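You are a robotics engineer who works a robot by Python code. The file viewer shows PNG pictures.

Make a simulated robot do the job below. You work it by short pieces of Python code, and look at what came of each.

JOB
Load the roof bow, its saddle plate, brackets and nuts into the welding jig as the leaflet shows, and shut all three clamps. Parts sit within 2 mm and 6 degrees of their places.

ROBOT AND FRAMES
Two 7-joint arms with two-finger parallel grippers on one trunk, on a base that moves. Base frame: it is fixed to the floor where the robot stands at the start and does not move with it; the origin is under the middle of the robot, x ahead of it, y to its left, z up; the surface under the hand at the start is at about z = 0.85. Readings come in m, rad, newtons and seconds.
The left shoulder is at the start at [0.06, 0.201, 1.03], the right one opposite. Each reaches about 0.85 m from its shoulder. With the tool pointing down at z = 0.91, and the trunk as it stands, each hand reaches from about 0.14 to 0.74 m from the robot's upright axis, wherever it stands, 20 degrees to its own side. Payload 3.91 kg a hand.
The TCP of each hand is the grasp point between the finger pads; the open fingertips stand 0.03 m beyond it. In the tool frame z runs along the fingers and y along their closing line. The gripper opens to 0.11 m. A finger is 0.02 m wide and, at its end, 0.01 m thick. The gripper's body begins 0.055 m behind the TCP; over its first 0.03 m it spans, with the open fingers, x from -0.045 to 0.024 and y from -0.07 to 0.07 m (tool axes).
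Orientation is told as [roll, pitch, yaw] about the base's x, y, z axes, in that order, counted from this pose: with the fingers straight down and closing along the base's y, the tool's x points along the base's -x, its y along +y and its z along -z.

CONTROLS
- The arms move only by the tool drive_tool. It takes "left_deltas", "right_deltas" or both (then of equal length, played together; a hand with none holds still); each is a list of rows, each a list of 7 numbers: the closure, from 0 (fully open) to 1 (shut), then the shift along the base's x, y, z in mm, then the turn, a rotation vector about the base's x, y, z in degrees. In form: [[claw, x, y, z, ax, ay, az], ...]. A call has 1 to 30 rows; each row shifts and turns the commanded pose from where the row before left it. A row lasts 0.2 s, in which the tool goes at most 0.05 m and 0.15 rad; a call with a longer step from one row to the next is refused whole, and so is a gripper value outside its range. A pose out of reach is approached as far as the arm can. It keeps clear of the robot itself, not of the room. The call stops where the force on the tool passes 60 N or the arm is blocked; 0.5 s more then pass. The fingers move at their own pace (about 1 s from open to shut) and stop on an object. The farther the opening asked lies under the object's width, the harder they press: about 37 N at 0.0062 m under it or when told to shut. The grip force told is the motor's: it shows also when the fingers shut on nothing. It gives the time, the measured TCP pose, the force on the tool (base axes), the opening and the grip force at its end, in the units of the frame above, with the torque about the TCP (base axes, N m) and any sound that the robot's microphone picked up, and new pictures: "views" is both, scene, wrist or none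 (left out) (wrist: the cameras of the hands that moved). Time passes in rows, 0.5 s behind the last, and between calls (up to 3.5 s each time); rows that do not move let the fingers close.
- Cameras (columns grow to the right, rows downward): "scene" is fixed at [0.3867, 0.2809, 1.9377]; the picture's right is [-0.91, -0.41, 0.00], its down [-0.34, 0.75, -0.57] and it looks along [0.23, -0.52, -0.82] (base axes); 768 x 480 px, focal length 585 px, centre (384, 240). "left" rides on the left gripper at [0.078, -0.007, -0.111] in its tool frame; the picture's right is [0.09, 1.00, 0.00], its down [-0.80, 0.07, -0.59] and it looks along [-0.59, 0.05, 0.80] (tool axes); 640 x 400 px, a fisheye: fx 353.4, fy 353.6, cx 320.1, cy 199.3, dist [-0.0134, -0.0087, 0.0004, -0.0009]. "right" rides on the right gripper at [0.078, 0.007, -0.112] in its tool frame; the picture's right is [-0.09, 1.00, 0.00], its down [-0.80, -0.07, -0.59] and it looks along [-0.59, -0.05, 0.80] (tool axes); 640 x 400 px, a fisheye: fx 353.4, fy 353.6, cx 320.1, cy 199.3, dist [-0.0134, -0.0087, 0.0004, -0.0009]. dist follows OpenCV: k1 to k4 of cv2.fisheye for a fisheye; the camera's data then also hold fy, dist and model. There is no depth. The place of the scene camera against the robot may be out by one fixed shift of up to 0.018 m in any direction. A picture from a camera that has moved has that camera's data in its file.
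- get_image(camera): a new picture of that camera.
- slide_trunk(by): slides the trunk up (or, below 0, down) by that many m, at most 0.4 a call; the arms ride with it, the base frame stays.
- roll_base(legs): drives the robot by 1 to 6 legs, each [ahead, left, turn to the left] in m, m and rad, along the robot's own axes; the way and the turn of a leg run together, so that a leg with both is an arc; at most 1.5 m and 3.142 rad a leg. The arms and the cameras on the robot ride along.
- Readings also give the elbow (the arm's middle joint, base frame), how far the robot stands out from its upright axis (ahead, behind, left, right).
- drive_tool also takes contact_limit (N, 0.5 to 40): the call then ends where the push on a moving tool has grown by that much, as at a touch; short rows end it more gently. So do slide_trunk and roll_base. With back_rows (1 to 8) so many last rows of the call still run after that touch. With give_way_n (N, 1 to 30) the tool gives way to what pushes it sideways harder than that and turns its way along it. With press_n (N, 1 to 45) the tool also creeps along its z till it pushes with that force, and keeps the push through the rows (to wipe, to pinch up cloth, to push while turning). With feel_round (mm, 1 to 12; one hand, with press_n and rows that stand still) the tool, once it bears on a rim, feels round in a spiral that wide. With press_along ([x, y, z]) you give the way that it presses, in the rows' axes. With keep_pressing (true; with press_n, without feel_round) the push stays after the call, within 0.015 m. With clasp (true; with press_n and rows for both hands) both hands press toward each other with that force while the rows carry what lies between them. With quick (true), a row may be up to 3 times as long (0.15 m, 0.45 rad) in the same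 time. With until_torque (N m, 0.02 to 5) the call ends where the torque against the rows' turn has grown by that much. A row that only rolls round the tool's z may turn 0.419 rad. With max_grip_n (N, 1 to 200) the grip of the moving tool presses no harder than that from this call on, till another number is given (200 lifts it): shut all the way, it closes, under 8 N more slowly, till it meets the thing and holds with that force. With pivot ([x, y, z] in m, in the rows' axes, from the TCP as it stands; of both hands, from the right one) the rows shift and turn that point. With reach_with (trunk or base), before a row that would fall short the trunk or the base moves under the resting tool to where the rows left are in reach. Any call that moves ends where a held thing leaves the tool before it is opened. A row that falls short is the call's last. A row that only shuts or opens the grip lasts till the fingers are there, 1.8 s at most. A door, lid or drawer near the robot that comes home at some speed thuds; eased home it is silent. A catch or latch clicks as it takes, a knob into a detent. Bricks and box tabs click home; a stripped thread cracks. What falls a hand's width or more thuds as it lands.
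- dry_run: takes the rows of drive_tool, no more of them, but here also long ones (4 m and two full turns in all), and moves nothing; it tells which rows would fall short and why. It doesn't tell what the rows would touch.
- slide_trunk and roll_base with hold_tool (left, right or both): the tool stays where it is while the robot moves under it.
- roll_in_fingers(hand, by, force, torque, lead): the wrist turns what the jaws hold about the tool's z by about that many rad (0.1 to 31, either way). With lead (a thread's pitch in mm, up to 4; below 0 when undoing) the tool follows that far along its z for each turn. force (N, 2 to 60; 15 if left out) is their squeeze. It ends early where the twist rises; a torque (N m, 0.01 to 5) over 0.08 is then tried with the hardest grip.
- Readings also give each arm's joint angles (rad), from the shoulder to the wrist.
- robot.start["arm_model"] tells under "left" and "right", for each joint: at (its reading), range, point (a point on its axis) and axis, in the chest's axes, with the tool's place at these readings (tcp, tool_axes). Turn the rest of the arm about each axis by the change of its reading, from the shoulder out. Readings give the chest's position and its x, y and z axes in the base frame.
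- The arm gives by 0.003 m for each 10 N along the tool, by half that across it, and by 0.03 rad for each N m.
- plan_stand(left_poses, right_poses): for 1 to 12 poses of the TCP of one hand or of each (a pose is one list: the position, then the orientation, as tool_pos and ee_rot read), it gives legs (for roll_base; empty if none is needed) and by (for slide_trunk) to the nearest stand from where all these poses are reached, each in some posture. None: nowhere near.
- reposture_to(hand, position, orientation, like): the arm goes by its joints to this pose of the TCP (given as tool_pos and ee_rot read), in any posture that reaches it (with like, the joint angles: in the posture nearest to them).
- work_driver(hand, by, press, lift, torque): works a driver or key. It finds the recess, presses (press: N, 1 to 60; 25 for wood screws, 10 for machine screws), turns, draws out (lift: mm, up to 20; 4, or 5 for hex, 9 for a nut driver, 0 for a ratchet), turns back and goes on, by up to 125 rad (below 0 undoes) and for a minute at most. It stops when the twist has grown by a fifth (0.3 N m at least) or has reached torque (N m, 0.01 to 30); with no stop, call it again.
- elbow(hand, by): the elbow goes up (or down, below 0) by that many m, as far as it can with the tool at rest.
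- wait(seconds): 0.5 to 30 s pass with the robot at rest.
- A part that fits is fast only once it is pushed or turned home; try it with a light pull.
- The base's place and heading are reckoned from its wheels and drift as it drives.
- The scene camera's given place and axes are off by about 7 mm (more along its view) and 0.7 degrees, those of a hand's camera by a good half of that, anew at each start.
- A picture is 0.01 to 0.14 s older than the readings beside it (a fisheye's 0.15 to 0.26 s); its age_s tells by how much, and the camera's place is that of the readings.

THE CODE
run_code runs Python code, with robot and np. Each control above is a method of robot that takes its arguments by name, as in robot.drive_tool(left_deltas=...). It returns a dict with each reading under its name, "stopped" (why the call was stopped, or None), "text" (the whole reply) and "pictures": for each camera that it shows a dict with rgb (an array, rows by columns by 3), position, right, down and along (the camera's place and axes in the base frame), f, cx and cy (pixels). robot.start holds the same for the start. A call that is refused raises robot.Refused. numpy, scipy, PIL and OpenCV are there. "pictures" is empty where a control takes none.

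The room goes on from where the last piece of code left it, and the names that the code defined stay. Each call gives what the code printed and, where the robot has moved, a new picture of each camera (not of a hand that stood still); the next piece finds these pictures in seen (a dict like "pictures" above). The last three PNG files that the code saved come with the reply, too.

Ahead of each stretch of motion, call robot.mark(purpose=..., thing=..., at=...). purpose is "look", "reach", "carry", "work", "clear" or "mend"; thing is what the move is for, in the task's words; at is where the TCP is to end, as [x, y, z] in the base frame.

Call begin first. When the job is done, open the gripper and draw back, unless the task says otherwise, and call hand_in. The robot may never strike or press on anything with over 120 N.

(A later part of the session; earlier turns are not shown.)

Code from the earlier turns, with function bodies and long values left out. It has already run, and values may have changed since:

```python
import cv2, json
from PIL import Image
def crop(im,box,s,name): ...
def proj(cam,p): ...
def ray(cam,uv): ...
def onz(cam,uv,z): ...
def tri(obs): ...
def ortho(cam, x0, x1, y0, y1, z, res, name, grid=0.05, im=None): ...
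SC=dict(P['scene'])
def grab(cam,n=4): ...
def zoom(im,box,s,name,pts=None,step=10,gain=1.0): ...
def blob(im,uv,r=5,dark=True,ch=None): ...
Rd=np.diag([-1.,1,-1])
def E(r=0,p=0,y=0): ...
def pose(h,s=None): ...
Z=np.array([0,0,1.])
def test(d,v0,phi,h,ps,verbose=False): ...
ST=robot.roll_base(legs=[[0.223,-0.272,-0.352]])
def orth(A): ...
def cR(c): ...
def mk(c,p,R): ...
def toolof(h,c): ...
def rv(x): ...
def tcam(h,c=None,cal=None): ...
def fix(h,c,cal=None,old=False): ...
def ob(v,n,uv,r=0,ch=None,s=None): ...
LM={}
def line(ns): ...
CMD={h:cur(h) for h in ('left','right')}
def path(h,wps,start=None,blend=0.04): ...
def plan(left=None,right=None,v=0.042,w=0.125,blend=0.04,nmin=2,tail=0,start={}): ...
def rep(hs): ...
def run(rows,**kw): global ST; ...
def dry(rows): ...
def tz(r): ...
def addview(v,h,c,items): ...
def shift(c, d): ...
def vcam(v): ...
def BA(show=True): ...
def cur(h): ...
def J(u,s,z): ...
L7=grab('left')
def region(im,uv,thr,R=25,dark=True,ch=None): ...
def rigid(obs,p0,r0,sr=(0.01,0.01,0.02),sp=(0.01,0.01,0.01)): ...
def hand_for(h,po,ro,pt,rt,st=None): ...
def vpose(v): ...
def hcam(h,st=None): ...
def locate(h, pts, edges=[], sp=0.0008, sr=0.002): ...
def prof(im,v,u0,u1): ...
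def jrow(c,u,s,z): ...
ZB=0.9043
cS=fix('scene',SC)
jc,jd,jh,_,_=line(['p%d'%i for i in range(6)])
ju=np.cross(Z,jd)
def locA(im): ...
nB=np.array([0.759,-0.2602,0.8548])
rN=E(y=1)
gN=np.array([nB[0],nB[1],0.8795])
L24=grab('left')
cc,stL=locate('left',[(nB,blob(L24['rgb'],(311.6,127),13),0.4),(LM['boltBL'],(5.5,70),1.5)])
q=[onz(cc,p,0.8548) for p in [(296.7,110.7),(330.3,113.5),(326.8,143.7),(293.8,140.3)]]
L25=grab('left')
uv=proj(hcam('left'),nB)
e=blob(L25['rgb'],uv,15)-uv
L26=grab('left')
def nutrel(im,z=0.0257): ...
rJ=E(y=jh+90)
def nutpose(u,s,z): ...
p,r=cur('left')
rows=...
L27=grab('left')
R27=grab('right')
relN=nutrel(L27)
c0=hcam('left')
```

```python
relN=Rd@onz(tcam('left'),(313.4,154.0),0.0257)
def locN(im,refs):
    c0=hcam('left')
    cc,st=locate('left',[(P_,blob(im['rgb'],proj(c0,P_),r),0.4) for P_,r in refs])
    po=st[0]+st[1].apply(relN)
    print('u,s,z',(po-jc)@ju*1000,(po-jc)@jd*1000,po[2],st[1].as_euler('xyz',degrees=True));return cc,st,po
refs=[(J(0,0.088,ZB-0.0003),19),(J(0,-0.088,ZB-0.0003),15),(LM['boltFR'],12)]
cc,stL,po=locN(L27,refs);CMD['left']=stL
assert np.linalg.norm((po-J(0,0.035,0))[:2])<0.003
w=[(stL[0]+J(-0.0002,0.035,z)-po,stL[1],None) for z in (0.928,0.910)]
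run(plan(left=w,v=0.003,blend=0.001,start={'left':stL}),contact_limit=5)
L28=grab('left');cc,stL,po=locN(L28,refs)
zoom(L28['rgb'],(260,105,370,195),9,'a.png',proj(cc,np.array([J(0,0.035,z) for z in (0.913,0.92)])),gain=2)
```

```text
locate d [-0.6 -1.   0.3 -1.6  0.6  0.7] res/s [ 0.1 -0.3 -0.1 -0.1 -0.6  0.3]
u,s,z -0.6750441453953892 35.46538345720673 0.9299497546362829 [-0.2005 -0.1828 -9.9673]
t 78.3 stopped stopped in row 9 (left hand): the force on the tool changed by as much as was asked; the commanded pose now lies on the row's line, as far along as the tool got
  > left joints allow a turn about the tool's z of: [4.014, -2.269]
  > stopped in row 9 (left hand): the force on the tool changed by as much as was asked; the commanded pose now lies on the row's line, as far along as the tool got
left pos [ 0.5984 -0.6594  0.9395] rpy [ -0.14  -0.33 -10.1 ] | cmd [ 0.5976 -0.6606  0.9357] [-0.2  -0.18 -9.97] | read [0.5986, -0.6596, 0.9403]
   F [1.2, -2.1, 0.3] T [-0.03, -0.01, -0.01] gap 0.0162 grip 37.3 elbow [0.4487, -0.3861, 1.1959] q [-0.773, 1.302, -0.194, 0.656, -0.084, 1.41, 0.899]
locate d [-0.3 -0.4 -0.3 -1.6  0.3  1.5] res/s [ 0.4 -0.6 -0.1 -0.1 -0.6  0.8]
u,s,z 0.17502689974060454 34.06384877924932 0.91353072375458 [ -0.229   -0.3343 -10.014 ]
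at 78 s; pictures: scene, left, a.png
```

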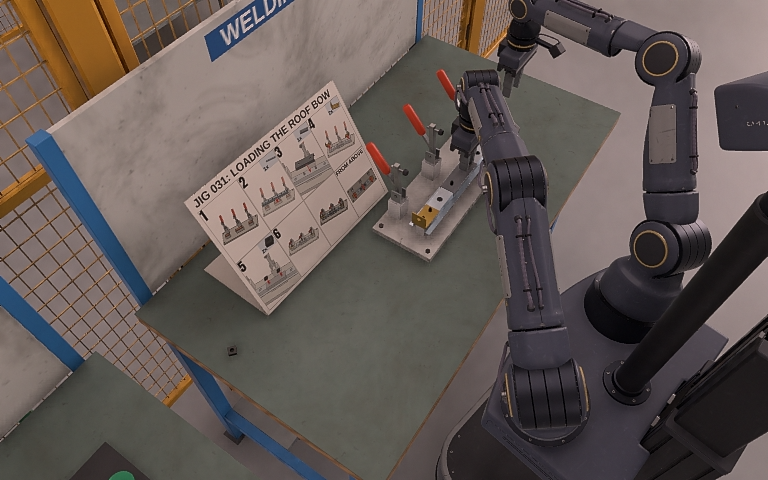

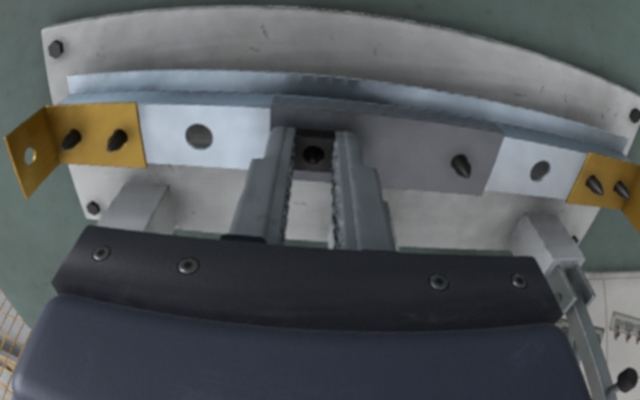

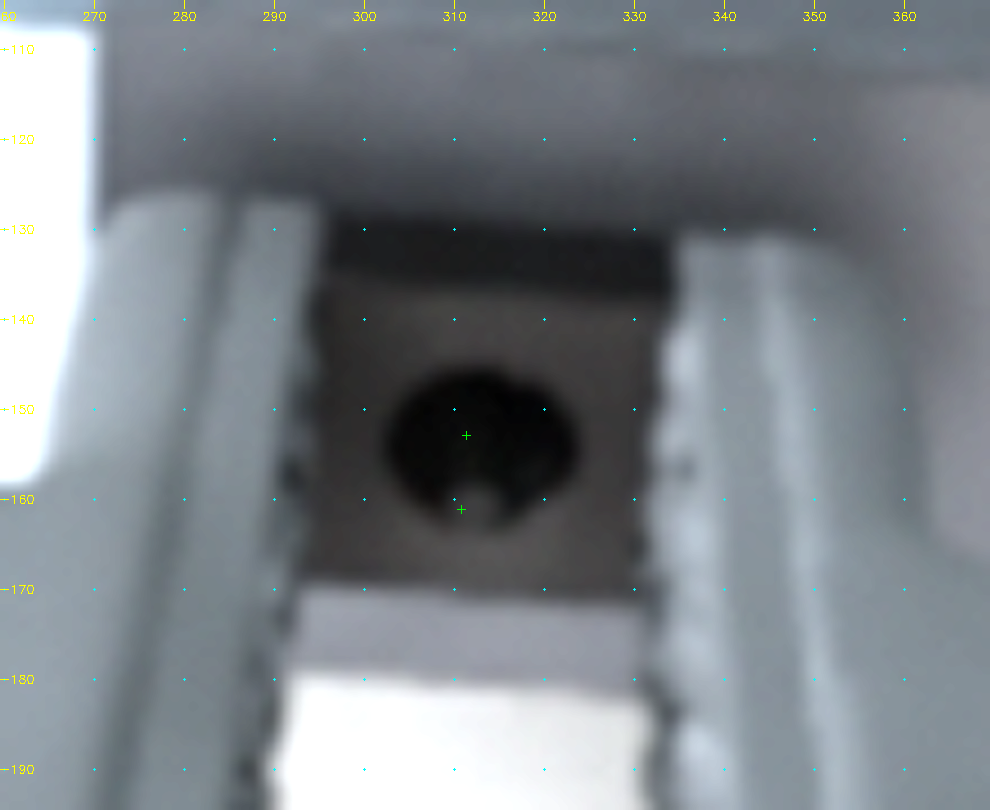

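```python
CMD['left']=cur('left');p,r=cur('left')
S28=grab('scene')
nA=onz(cS,blob(S28['rgb'],(231.5,349.6),3),0.8548);print(nA)
nA=np.array([0.8682,-0.0458,0.8548]);rN=E(y=-50);gN=np.array([nA[0],nA[1],0.8793])
rows=plan(left=[(p+[0,0,0.05],r,0.75),(J(-0.035,-0.05,1.005),r,0.72),(J(-0.04,-0.26,1.005),r,0.7),([0.79,-0.09,0.98],E(y=-42),0.7),(gN+[-0.005,0,0.055],rN,0.7),(gN+[0,0,0.03],rN,0.7)],blend=0.05,v=0.04)
for x in rows['left_deltas']: x[0]=min(x[0],0.75)
dry(rows)
robot.mark(purpose='clear',thing='first nut',at=[float(x) for x in p])
run({'left_deltas':[[0.75,0,0,0,0,0,0]]})
L29=grab('left')
zoom(L29['rgb'],(260,105,370,195),9,'b.png',gain=2)
robot.mark(purpose='reach',thing='second nut',at=[float(x) for x in gN])
run(rows)
L30=grab('left');R30=grab('right')
zoom(L30['rgb'],(270,85,360,160),11,'a.png',[proj(hcam('left'),nA)],gain=2)
zoom(R30['rgb'],(370,30,640,150),5,'c.png',gain=1.3)
```

```text
[ 0.8687 -0.0465  0.8548]
rows 22 every row is in reach
t 79.0 stopped None
  > left_mean force: [1.06, -0.44, -0.16]
  > right_mean force: [0.08, 0.12, -0.07]
  > left joints allow a turn about the tool's z of: [4.014, -2.269]
left pos [ 0.5965 -0.661   0.9388] rpy [ -0.03  -0.26 -10.06] | cmd [ 0.5984 -0.6594  0.9395] [ -0.14  -0.33 -10.1 ] | read [0.5962, -0.6616, 0.9392]
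   F [0.9, 0.6, 0.5] T [-0.03, 0.0, 0.02] gap 0.0273 grip 0.0 elbow [0.4464, -0.3858, 1.1908] q [-0.775, 1.302, -0.194, 0.658, -0.084, 1.41, 0.901]
t 84.4 stopped None
  > left joints allow a turn about the tool's z of: [2.269, -4.363]
left pos [ 0.8677 -0.0443  0.9096] rpy [ -0.09   0.21 -49.68] | cmd [ 0.8682 -0.0458  0.9093] [  0.   0. -50.] | read [0.8677, -0.0446, 0.9106]
   F [-0.5, 0.2, 0.8] T [0.04, 0.01, -0.02] gap 0.0314 grip 0.1 elbow [0.5677, -0.0725, 1.2118] q [0.33, 0.852, -0.237, 0.888, -0.141, 1.257, -0.958]
at 84 s; pictures: scene, left, b.png, a.png, c.png
```

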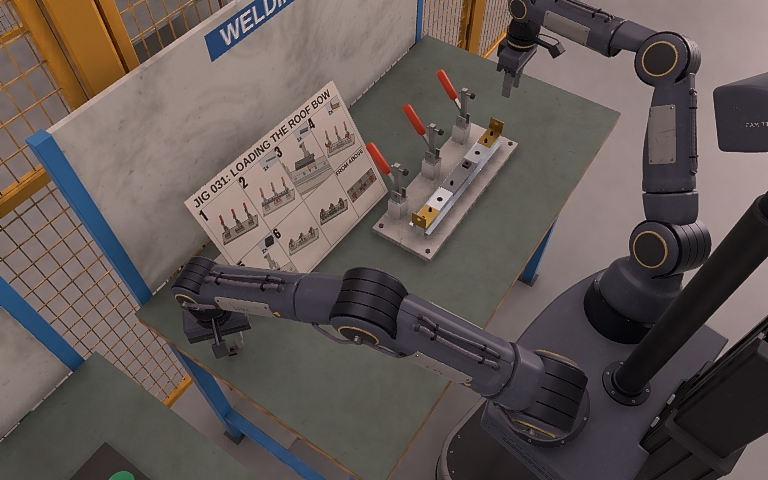

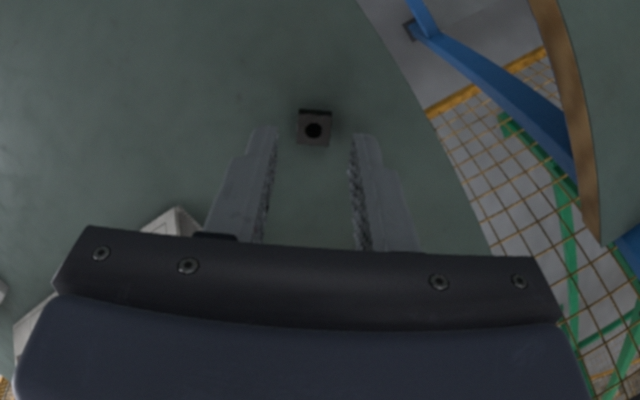

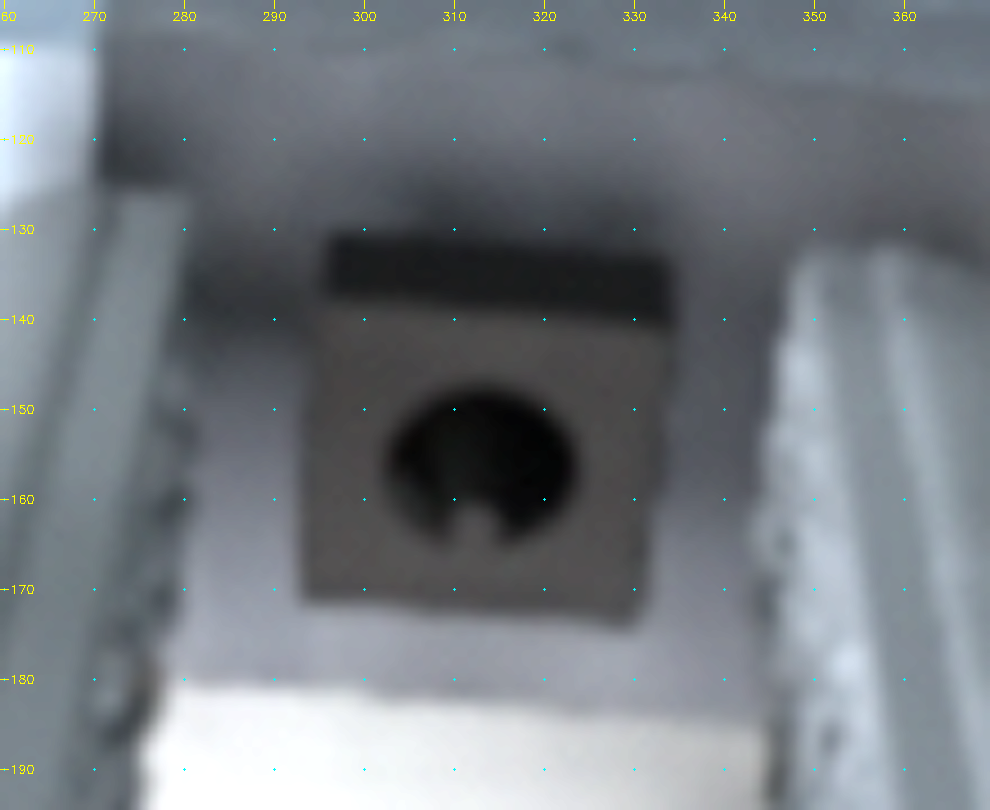

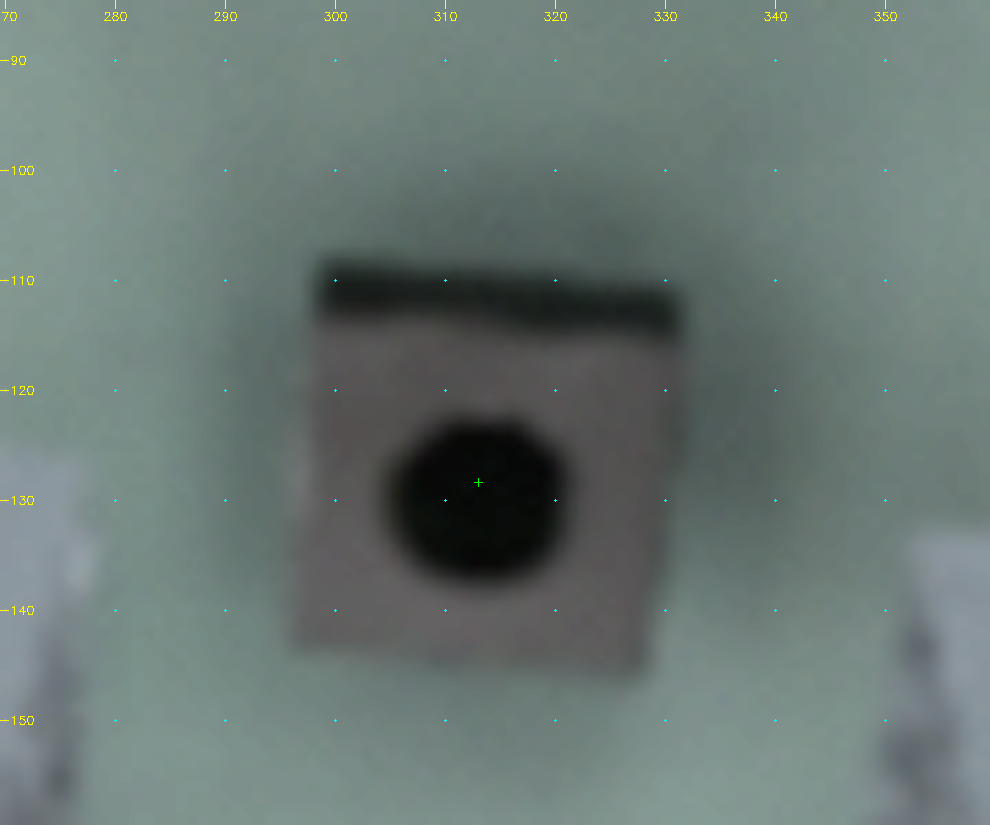

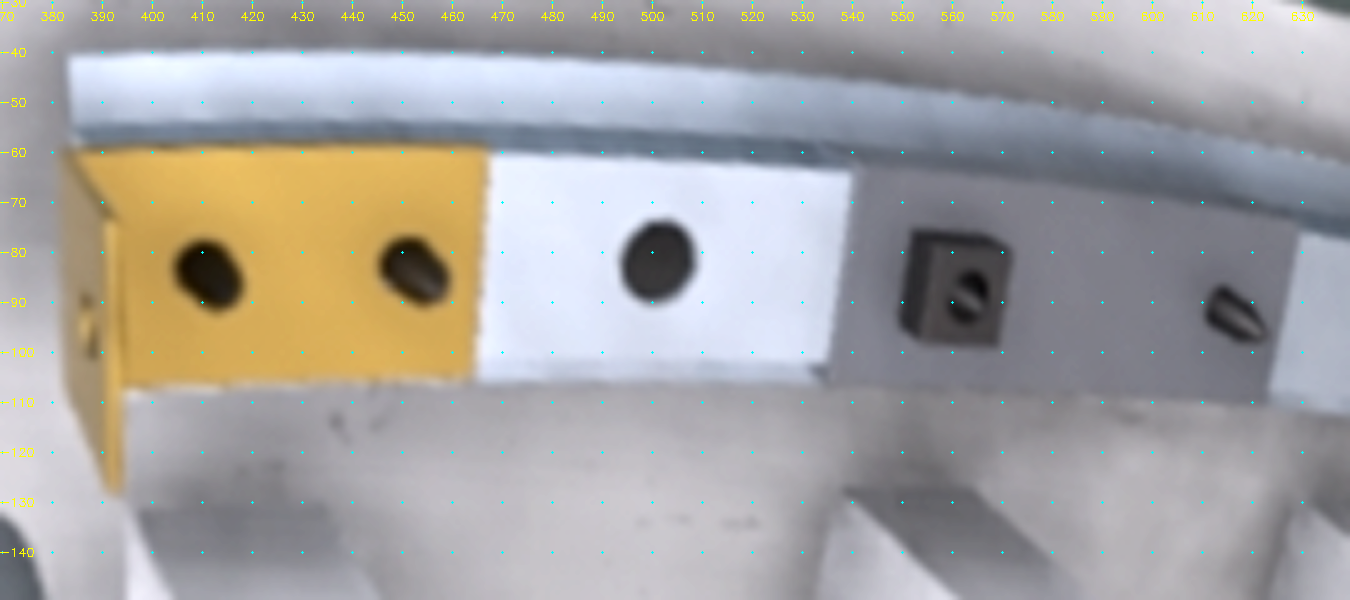

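```python
CMD['left']=cur('left')
cc,stL=locate('left',[(nA,blob(L30['rgb'],(313,130),13),0.4)])
gN[2]=0.8792
run(plan(left=[(gN,rN,0.74)],v=0.01,start={'left':stL}))
L31=grab('left');uv=blob(L31['rgb'],(313.5,154),15);print(uv)
if np.abs(uv-(313.5,154)).max()<7 and ST['left_force'][2]<4:
    run({'left_deltas':[[0.84,0,0,0,0,0,0],[1,0,0,0,0,0,0]]})
L32=grab('left')
zoom(L32['rgb'],(260,105,370,195),9,'a.png',[proj(hcam('left'),nA)],gain=2)
```

```text
locate d [-0.6  0.4 -0.3  0.1  0.2 -0. ] res/s [-0.  -0.2]
t 85.8 stopped None
  > left joints allow a turn about the tool's z of: [2.269, -4.363]
left pos [ 0.8687 -0.0478  0.88  ] rpy [  0.19  -0.38 -50.14] | cmd [ 0.8688 -0.0462  0.8795] [  0.    -0.01 -50.  ] | read [0.8675, -0.0485, 0.8803]
   F [0.7, 0.5, 2.6] T [-0.02, 0.0, 0.03] gap 0.0282 grip 0.0 elbow [0.5763, -0.0718, 1.2017] q [0.346, 0.885, -0.23, 0.918, -0.14, 1.185, -0.963]
[317.1231 150.6894]
t 86.8 stopped None
  > left_mean force: [-0.38, -0.3, 2.36]
  > right_mean force: [-0.04, -0.11, 0.01]
  > left joints allow a turn about the tool's z of: [2.269, -4.363]
left pos [ 0.8679 -0.0474  0.8798] rpy [ -0.02  -0.09 -50.16] | cmd [ 0.8688 -0.0462  0.8795] [  0.    -0.01 -50.  ] | read [0.8678, -0.0489, 0.8802]
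   F [-1.2, 0.3, 2.5] T [0.0, 0.02, 0.02] gap 0.0164 grip 37.1 elbow [0.5788, -0.0707, 1.2003] q [0.346, 0.888, -0.23, 0.911, -0.138, 1.192, -0.962]
at 87 s; pictures: scene, left, a.png
```

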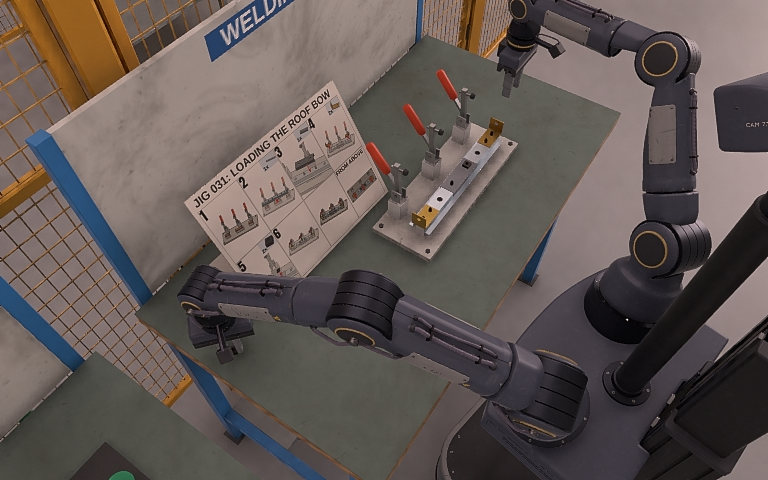

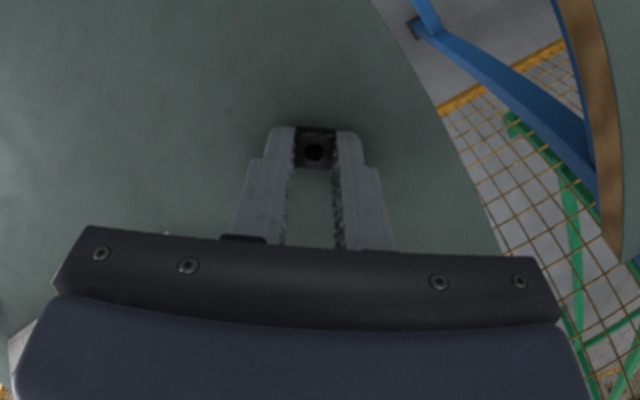

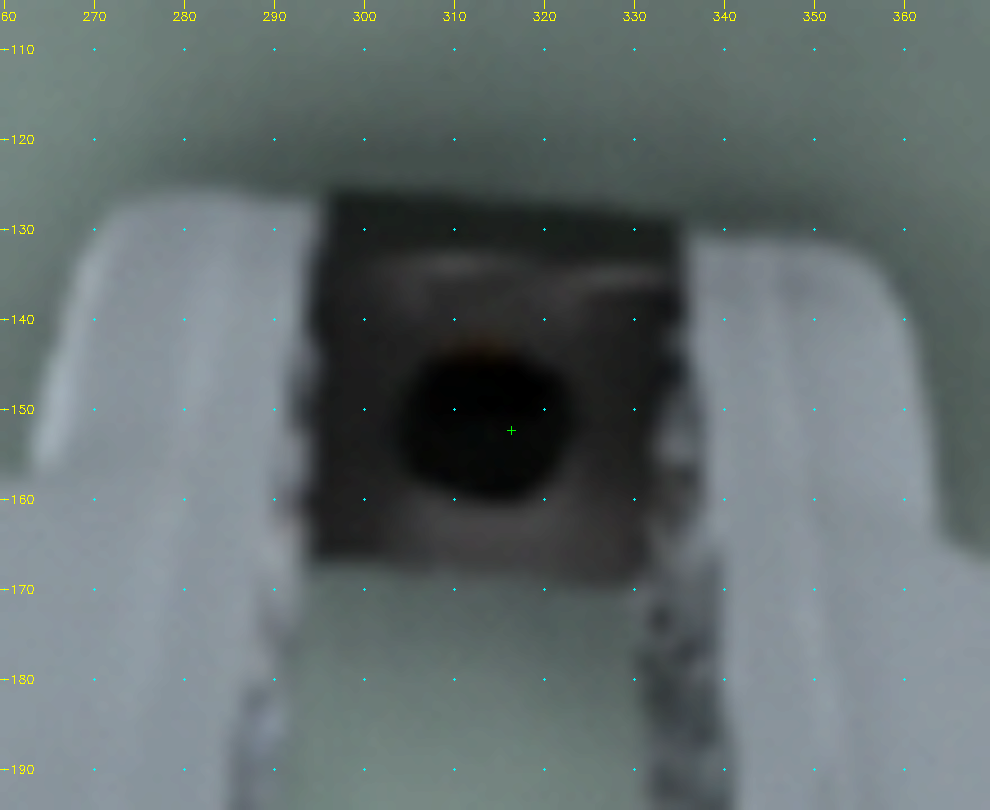

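```python
relN=Rd@onz(tcam('left'),(313.6,151.5),0.0247);print(relN)
p,r=cur('left');CMD['left']=(p,r)
rows=plan(left=[(p+[-0.005,0,0.06],r,None),([0.78,-0.09,0.985],E(y=-42),None),(J(-0.04,-0.26,1.005),rJ,None),(J(-0.025,-0.10,1.0),rJ,None),(nutpose(0,-0.035,0.955),rJ,None),(nutpose(0,-0.035,0.931),rJ,None)],blend=0.05,v=0.038)
dry(rows)
robot.mark(purpose='carry',thing='second nut',at=[float(x) for x in nutpose(0,-0.035,0.913)])
run(rows)
L33=grab('left')
refs=[(J(0,0.088,ZB-0.0003),15),(J(0,-0.088,ZB-0.0003),19),(LM['boltFL'],12)]
cc,stL,po=locN(L33,refs);CMD['left']=stL
zoom(L33['rgb'],(260,105,370,195),9,'a.png',proj(cc,np.array([J(0,-0.035,z) for z in (0.9065,0.92)])),gain=2)
```

```text
[-0.0016  0.0001 -0.0247]
rows 22 every row is in reach
t 92.4 stopped None
  > left joints allow a turn about the tool's z of: [4.189, -2.443]
left pos [ 0.6128 -0.5927  0.9551] rpy [ 0.13  0.06 -9.92] | cmd [ 0.6117 -0.5921  0.9557] [ 0.   0.  -9.9] | read [0.613, -0.5929, 0.9549]
   F [-0.2, 0.8, 0.5] T [0.01, 0.03, 0.0] gap 0.0164 grip 37.2 elbow [0.4549, -0.334, 1.2476] q [-0.737, 1.084, -0.195, 0.988, -0.115, 1.286, 0.846]
locate d [-1.4 -0.9 -0.8  0.3  0.4 -0.2] res/s [ 0.1 -0.1 -0.6 -0.6  0.4  0.2]
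u,s,z 0.027284167310125274 -33.54078675113819 0.9296131318764105 [ 0.1505  0.0824 -9.925 ]
at 92 s; pictures: scene, left, a.png
```

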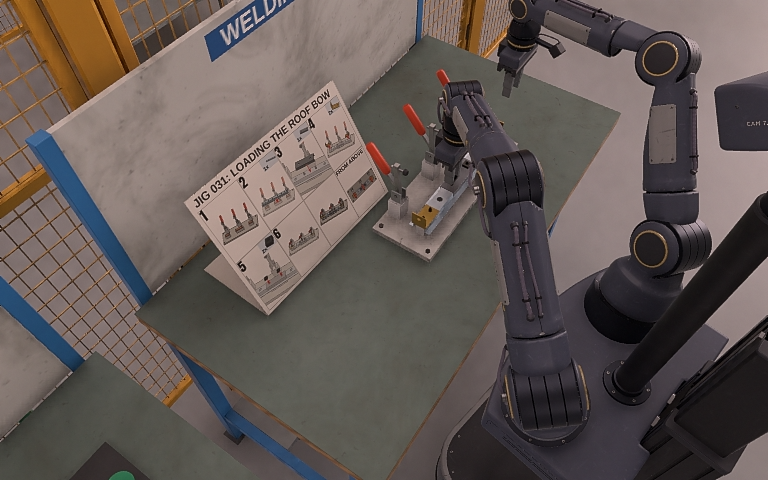

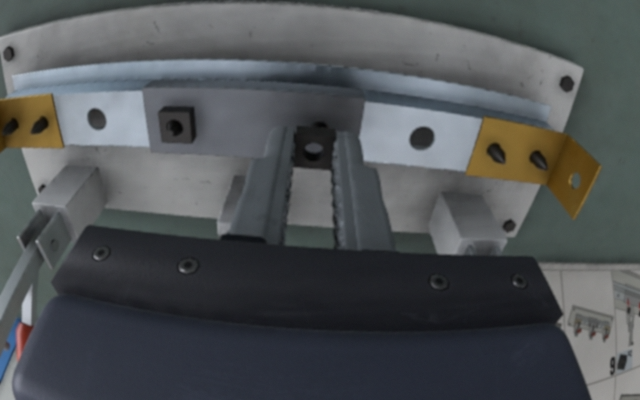

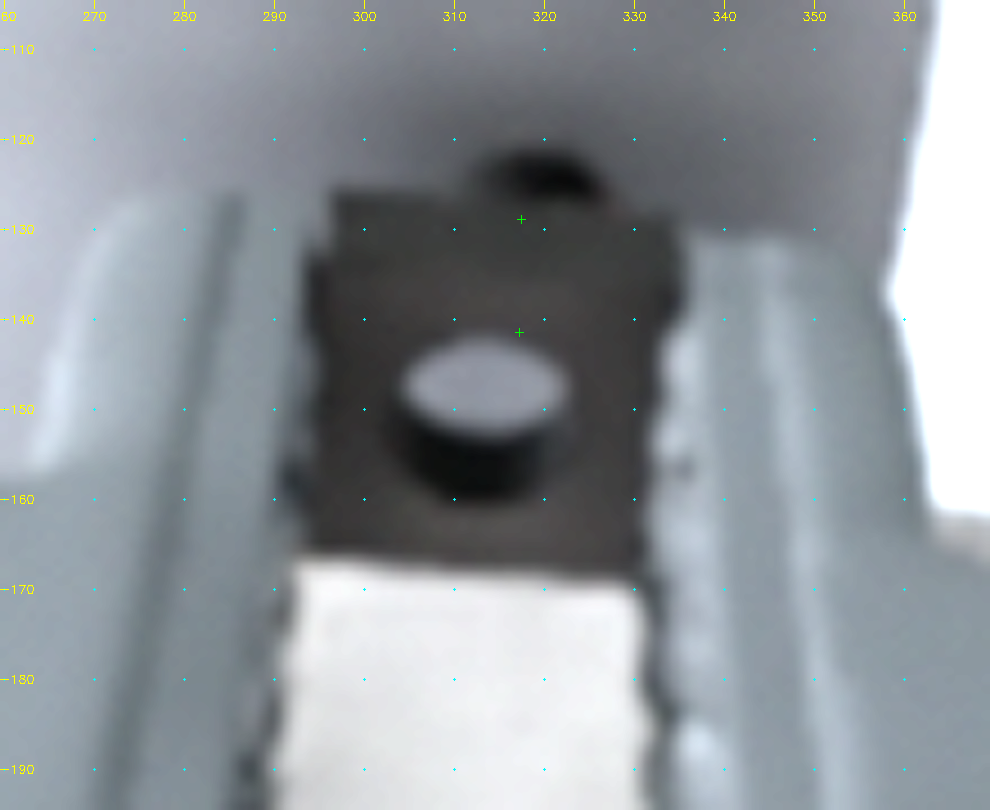

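```python
w=[(stL[0]+J(-0.0002,-0.035,z)-po,stL[1],None) for z in (0.9275,0.9095)]
run(plan(left=w,v=0.003,blend=0.001,start={'left':stL}),contact_limit=5)
L34=grab('left');cc,stL,po=locN(L34,refs);cL34=cc
R34=grab('right')
zoom(L34['rgb'],(260,105,370,195),9,'a.png',proj(cc,np.array([J(0,-0.035,z) for z in (0.913,0.92)])),gain=2)
zoom(R30['rgb'],(520,110,640,350),5,'b.png',gain=1.3)
zoom(L7['rgb'],(480,120,640,340),5,'c.png',gain=1.4)
```

```text
t 94.7 stopped stopped in row 9 (left hand): the force on the tool changed by as much as was asked; the commanded pose now lies on the row's line, as far along as the tool got
  > left joints allow a turn about the tool's z of: [4.189, -2.443]
  > stopped in row 9 (left hand): the force on the tool changed by as much as was asked; the commanded pose now lies on the row's line, as far along as the tool got
left pos [ 0.613  -0.5909  0.9396] rpy [ 0.19  0.   -9.87] | cmd [ 0.6115 -0.5921  0.9342] [ 0.15  0.08 -9.92] | read [0.6133, -0.591, 0.9388]
   F [0.5, 0.2, 0.2] T [0.0, -0.01, -0.02] gap 0.0164 grip 36.7 elbow [0.4555, -0.3407, 1.2444] q [-0.73, 1.098, -0.197, 1.016, -0.115, 1.246, 0.846]
locate d [-1.  -0.7 -1.   0.5  0.1 -0.4] res/s [ 0.1 -0.1 -0.5 -0.5  0.3  0.3]
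u,s,z 0.2863930710370498 -35.5515002109807 0.9138820429137956 [ 0.2138  0.0139 -9.8902]
at 95 s; pictures: scene, left, a.png, b.png, c.png
```

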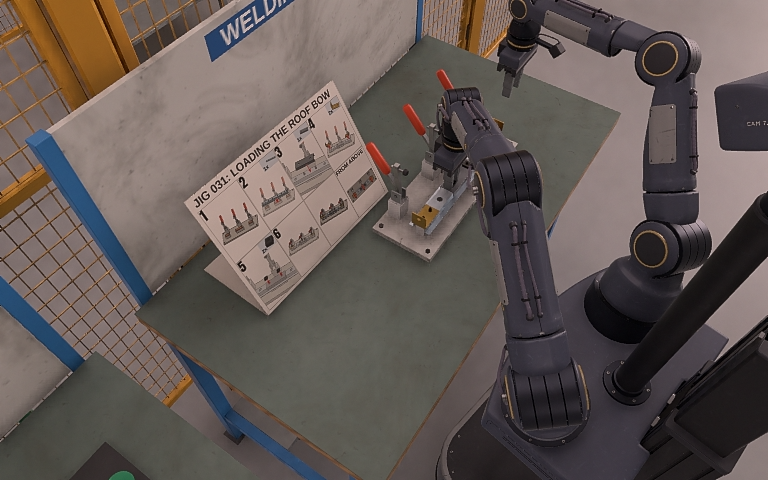

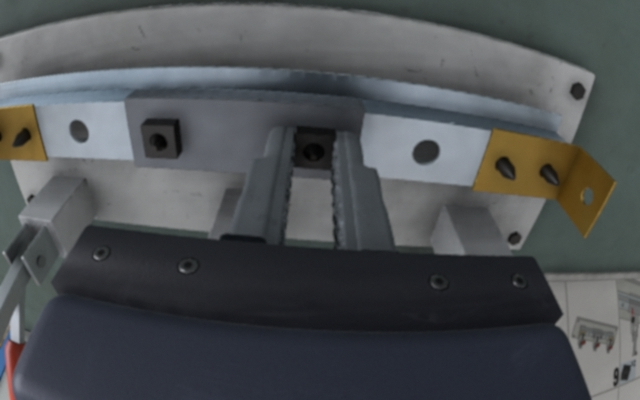

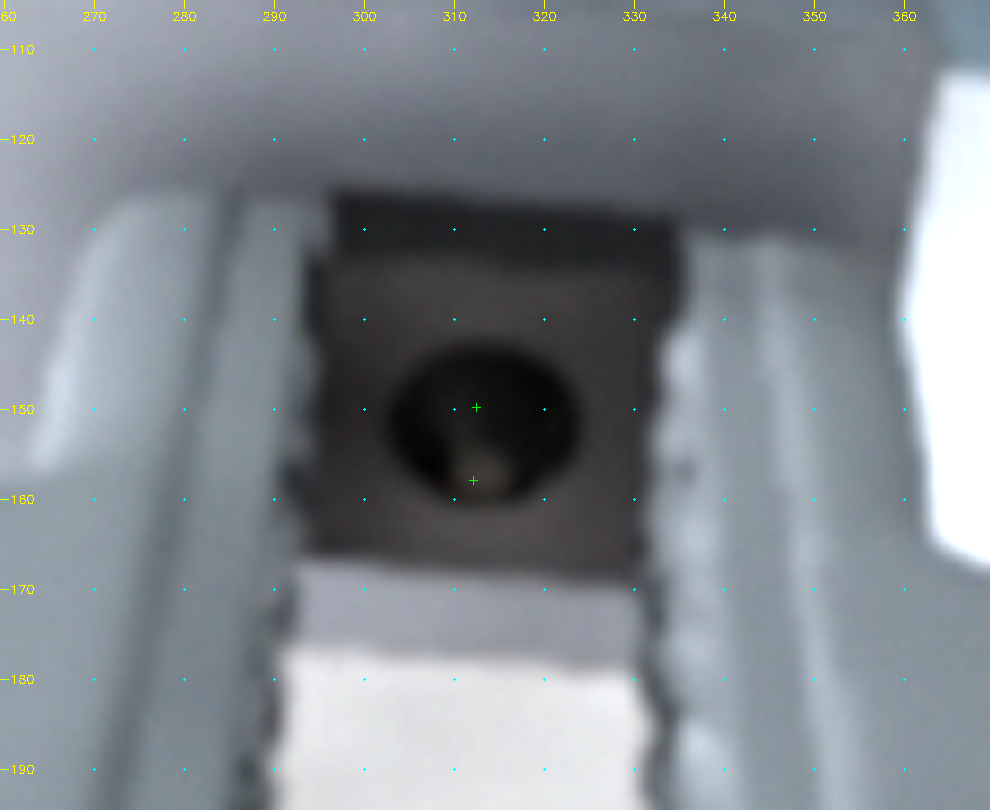

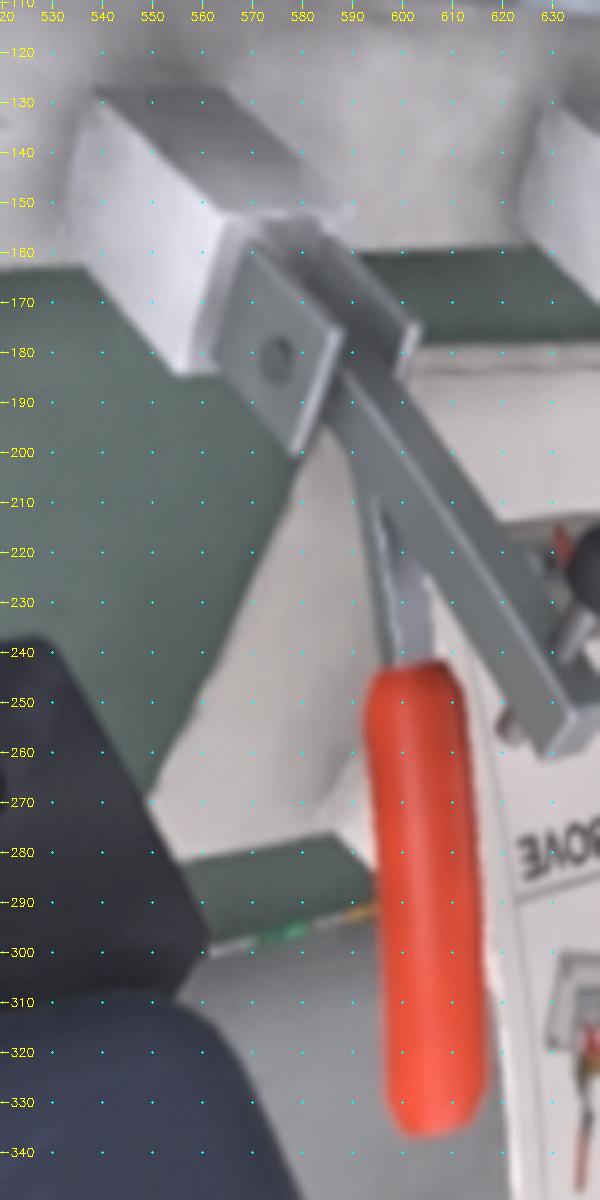

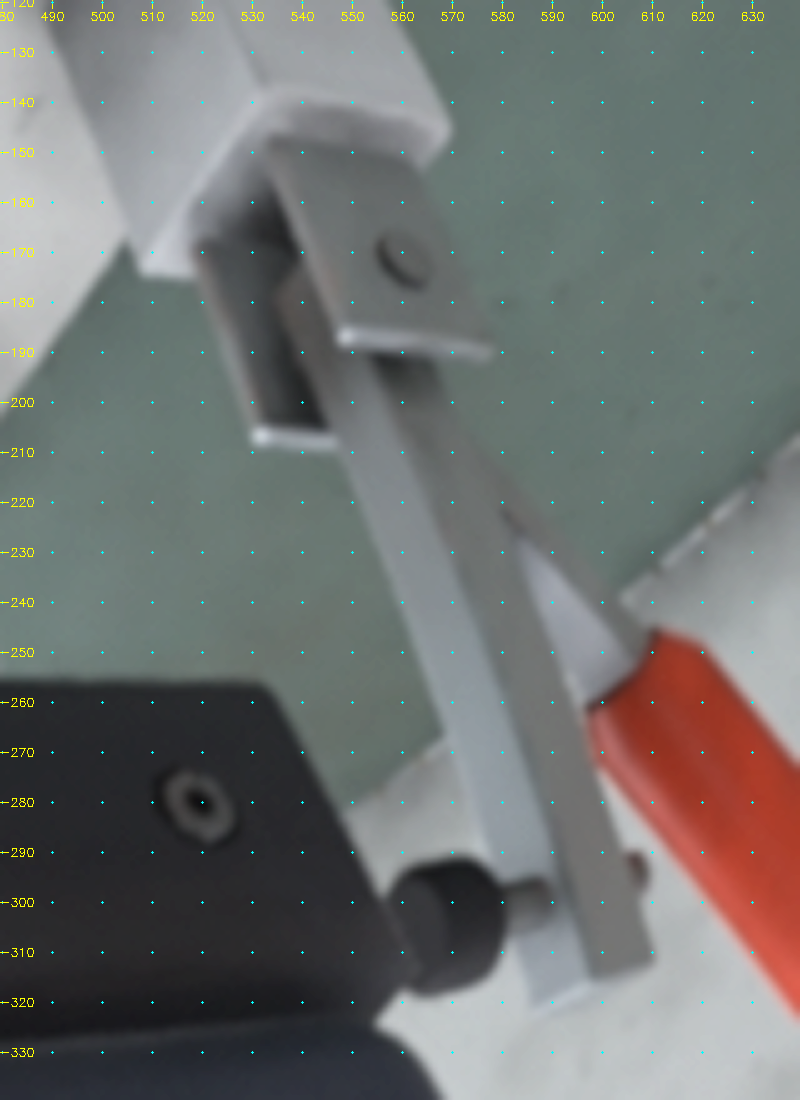

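```python
c0=hcam('right')
cR30,stR=locate('right',[(LM['boltFR'],blob(R30['rgb'],proj(c0,LM['boltFR']),12),0.3),(J(0,0.088,ZB-0.0003),blob(R30['rgb'],proj(c0,J(0,0.088,ZB)),14),0.4)])
def ons(c,uv,s):
    d=ray(c,uv);t=(s-(c['position']-jc)@jd)/(d@jd);p=c['position']+t*d;return np.array([(p-jc)@ju,p[2]])
def usz(p): return np.array([(p-jc)@ju,(p-jc)@jd,p[2]])
def side(c,im,s,u0=-0.08,u1=0.19,z0=0.88,z1=1.09,res=0.0004,pts=[]):
    U,ZZ=np.meshgrid(np.arange(u0,u1,res),np.arange(z1,z0,-res))
    Pp=jc*[1,1,0]+U[...,None]*ju+s*jd+ZZ[...,None]*Z
    uv=proj(c,Pp).astype(np.float32);o=cv2.remap(np.clip(im['rgb']*1.3,0,255).astype(np.uint8),uv[...,0],uv[...,1],cv2.INTER_CUBIC)
    for u in np.arange(u0,u1,0.02):
        cv2.putText(o,'%d'%round(u*1000),(int((u-u0)/res)-8,12),0,0.4,(255,255,0),1)
        for z in np.arange(z0,z1,0.02): cv2.circle(o,(int(round((u-u0)/res)),int(round((z1-z)/res))),1,(0,255,255),-1)
    for z in np.arange(z0,z1,0.02): cv2.putText(o,'%d'%round(z*1000),(2,int((z1-z)/res)+4),0,0.4,(255,255,0),1)
    for u,z in pts: cv2.drawMarker(o,(int(round((u-u0)/res)),int(round((z1-z)/res))),(0,255,0),cv2.MARKER_CROSS,9,1)
    return o
cL7=vcam('L7')
print('pivot',ons(cR30,(574.8,181.8),0.0125),ons(cL7,(560.8,172),-0.0125),ons(cS,(429.6,156.2),-0.0125))
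print('cheek',usz(tri([(cR30,(602.5,175)),(cL7,(548.5,187))])[0]),usz(tri([(cR30,(587,175.7)),(cL7,(531.5,207))])[0]))
print('htop',ons(cR30,(606.3,331),0),ons(cS,(405.8,106),0),ons(cS,(369,144.5),-0.145),ons(cS,(439.3,71),0.145),usz(tri([(cR30,(606.3,331)),(cS,(405.8,106))])[0]))
Image.fromarray(np.vstack([np.hstack([side(cR30,R30,0),side(cL7,L7,0)]),np.hstack([side(cS,SC,0),side(cS,SC,-0.145)])])).save('a.png')
for uv,s in (((184,202.2),None),((332,80.5),None)):
    for z in (1.04,1.06,1.08): print(z,usz(onz(cS,uv,z)))
print(usz(onz(cS,(388,191),0.849)),usz(onz(cS,(267.8,315),0.849)))
```

```text
locate d [-0.6  0.2  0.   0.4  0.7 -0.3] res/s [ 0.  -0.5  0.   0.3]
pivot [0.075  0.9334] [0.076  0.9333] [0.0741 0.9341]
cheek [ 0.0626 -0.0096  0.9439] [0.0625 0.0102 0.9439]
htop [0.1528 1.0379] [0.1524 1.0385] [0.1517 1.0391] [0.152  1.0395] [0.1526 0.0003 1.0381]
1.04 [ 0.361  -0.4783  1.04  ]
1.06 [ 0.3447 -0.4868  1.06  ]
1.08 [ 0.3284 -0.4953  1.08  ]
1.04 [ 0.34   -0.0252  1.04  ]
1.06 [ 0.3242 -0.0438  1.06  ]
1.08 [ 0.3083 -0.0625  1.08  ]
[ 0.1347 -0.0949  0.849 ] [ 0.1542 -0.5151  0.849 ]
at 95 s; pictures: a.png
```

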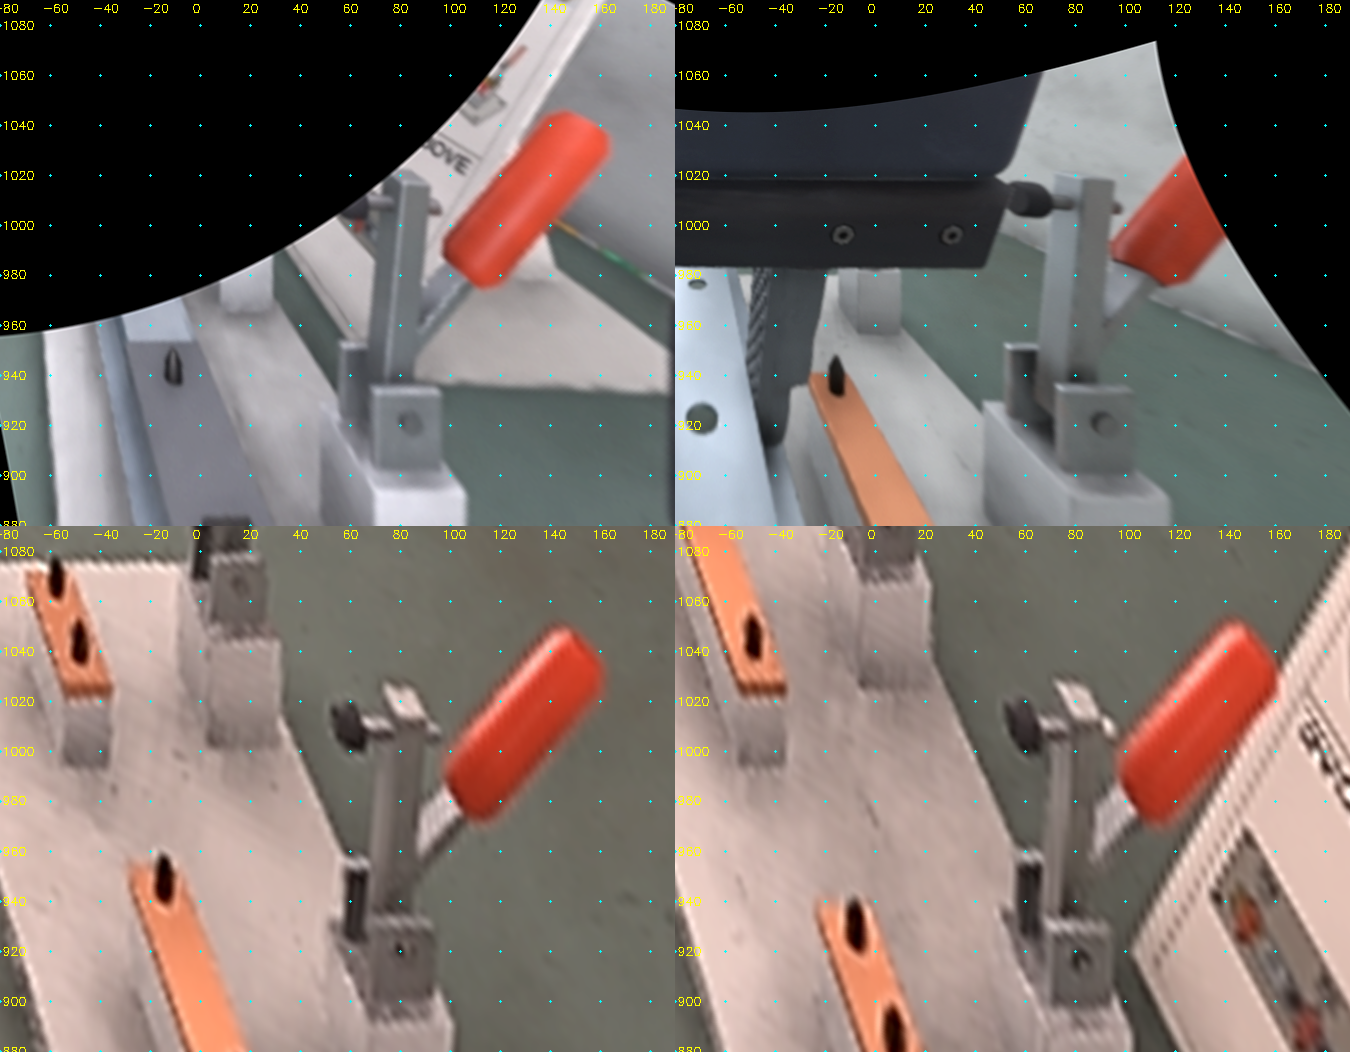

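```python
PV=np.array([0.075,0.9335]);RG=0.11;A0=36.0
def clamp_pose(s,th,pitch,back=0.0):
    a=np.radians(A0-th);r=E(0,pitch,jh+90)
    g=J(PV[0]+RG*np.sin(a),s,PV[1]+RG*np.cos(a));return g-(0.014+back)*tz(r),r
def pit(th): return float(np.interp(th,[0,55,70,100],[-10,-15,-22,-52]))
def rows_through(h,ps,claw,st=None):
    p0,r0=st or cur(h);out=[]
    for p,r in ps:
        out.append([float(x) for x in [claw,*((p-p0)*1000),*(r*r0.inv()).as_rotvec(degrees=True)]]);p0,r0=p,r
    return {h+'_deltas':out}
CMD['left']=cur('left');CMD['right']=cur('right');p,r=cur('left')
g,rg=clamp_pose(0.145,0,-10)
rows=plan(left=[(p+[0,0,0.06],r,0.75),(J(-0.03,-0.12,1.015),r,0.7),(J(-0.02,-0.33,1.04),r,0.5)],right=[(J(0.05,0.16,1.085),E(0,-6,jh+90),0.6),(*clamp_pose(0.145,0,-10,0.05),0.6),(g,rg,0.6)],blend=0.03,v=0.032)
for x in rows['left_deltas']: x[0]=min(x[0],0.75)
dry(rows)
robot.mark(purpose='clear',thing='second nut',at=[float(x) for x in J(-0.02,-0.33,1.04)])
run({'left_deltas':[[0.75,0,0,0,0,0,0]]})
robot.mark(purpose='reach',thing='far clamp',at=[float(x) for x in g])
run(rows)
L35=grab('left');R35=grab('right');S35=grab('scene')
for s in (0.145,0,-0.145): dry(rows_through('right',[clamp_pose(s,t,pit(t)) for t in range(0,100,8)],1))
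zoom(S35['rgb'],(390,50,530,250),6,'c.png',gain=1.3)
```

```text
rows 14 every row is in reach
t 95.5 stopped None
  > left_mean force: [-0.04, -0.17, 0.05]
  > right_mean force: [-0.2, 0.01, 0.06]
  > left joints allow a turn about the tool's z of: [4.189, -2.443]
left pos [ 0.6126 -0.5912  0.94  ] rpy [ 0.22  0.08 -9.87] | cmd [ 0.613  -0.5909  0.9396] [ 0.19  0.   -9.87] | read [0.6126, -0.592, 0.9395]
   F [-0.2, 0.9, -0.1] T [0.0, 0.01, -0.01] gap 0.0273 grip 0.0 elbow [0.4511, -0.3411, 1.2475] q [-0.73, 1.096, -0.197, 1.018, -0.115, 1.246, 0.846]
t 99.5 stopped None
  > left joints allow a turn about the tool's z of: [3.665, -3.665]
  > right joints allow a turn about the tool's z of: [3.316, -2.967]
left pos [ 0.6413 -0.298   1.0393] rpy [  0.12   0.23 -10.11] | cmd [ 0.6412 -0.2976  1.04  ] [ 0.19  0.   -9.87] | read [0.6414, -0.2977, 1.0393]
   F [-0.7, -0.1, -0.7] T [-0.03, -0.01, -0.02] gap 0.0554 grip 0.1 elbow [0.4103, -0.1168, 1.3491] q [-0.518, 0.354, -0.318, 1.656, -0.246, 1.236, 0.48]
right pos [ 0.7139 -0.7928  1.0373] rpy [-0.15 -9.93 -9.97] | cmd [ 0.7144 -0.7926  1.0363] [  0.  -10.   -9.9] | read [0.7139, -0.7927, 1.0371]
   F [-0.3, 0.1, -0.4] T [0.02, -0.01, 0.01] gap 0.0427 grip 0.1 elbow [0.3802, -0.6898, 1.2083] q [0.082, 0.953, 0.297, 0.55, -0.571, 1.504, -0.14]
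rows 13 every row is in reach
rows 13 every row is in reach
rows 13 every row is in reach
at 100 s; pictures: scene, right, left, c.png
```

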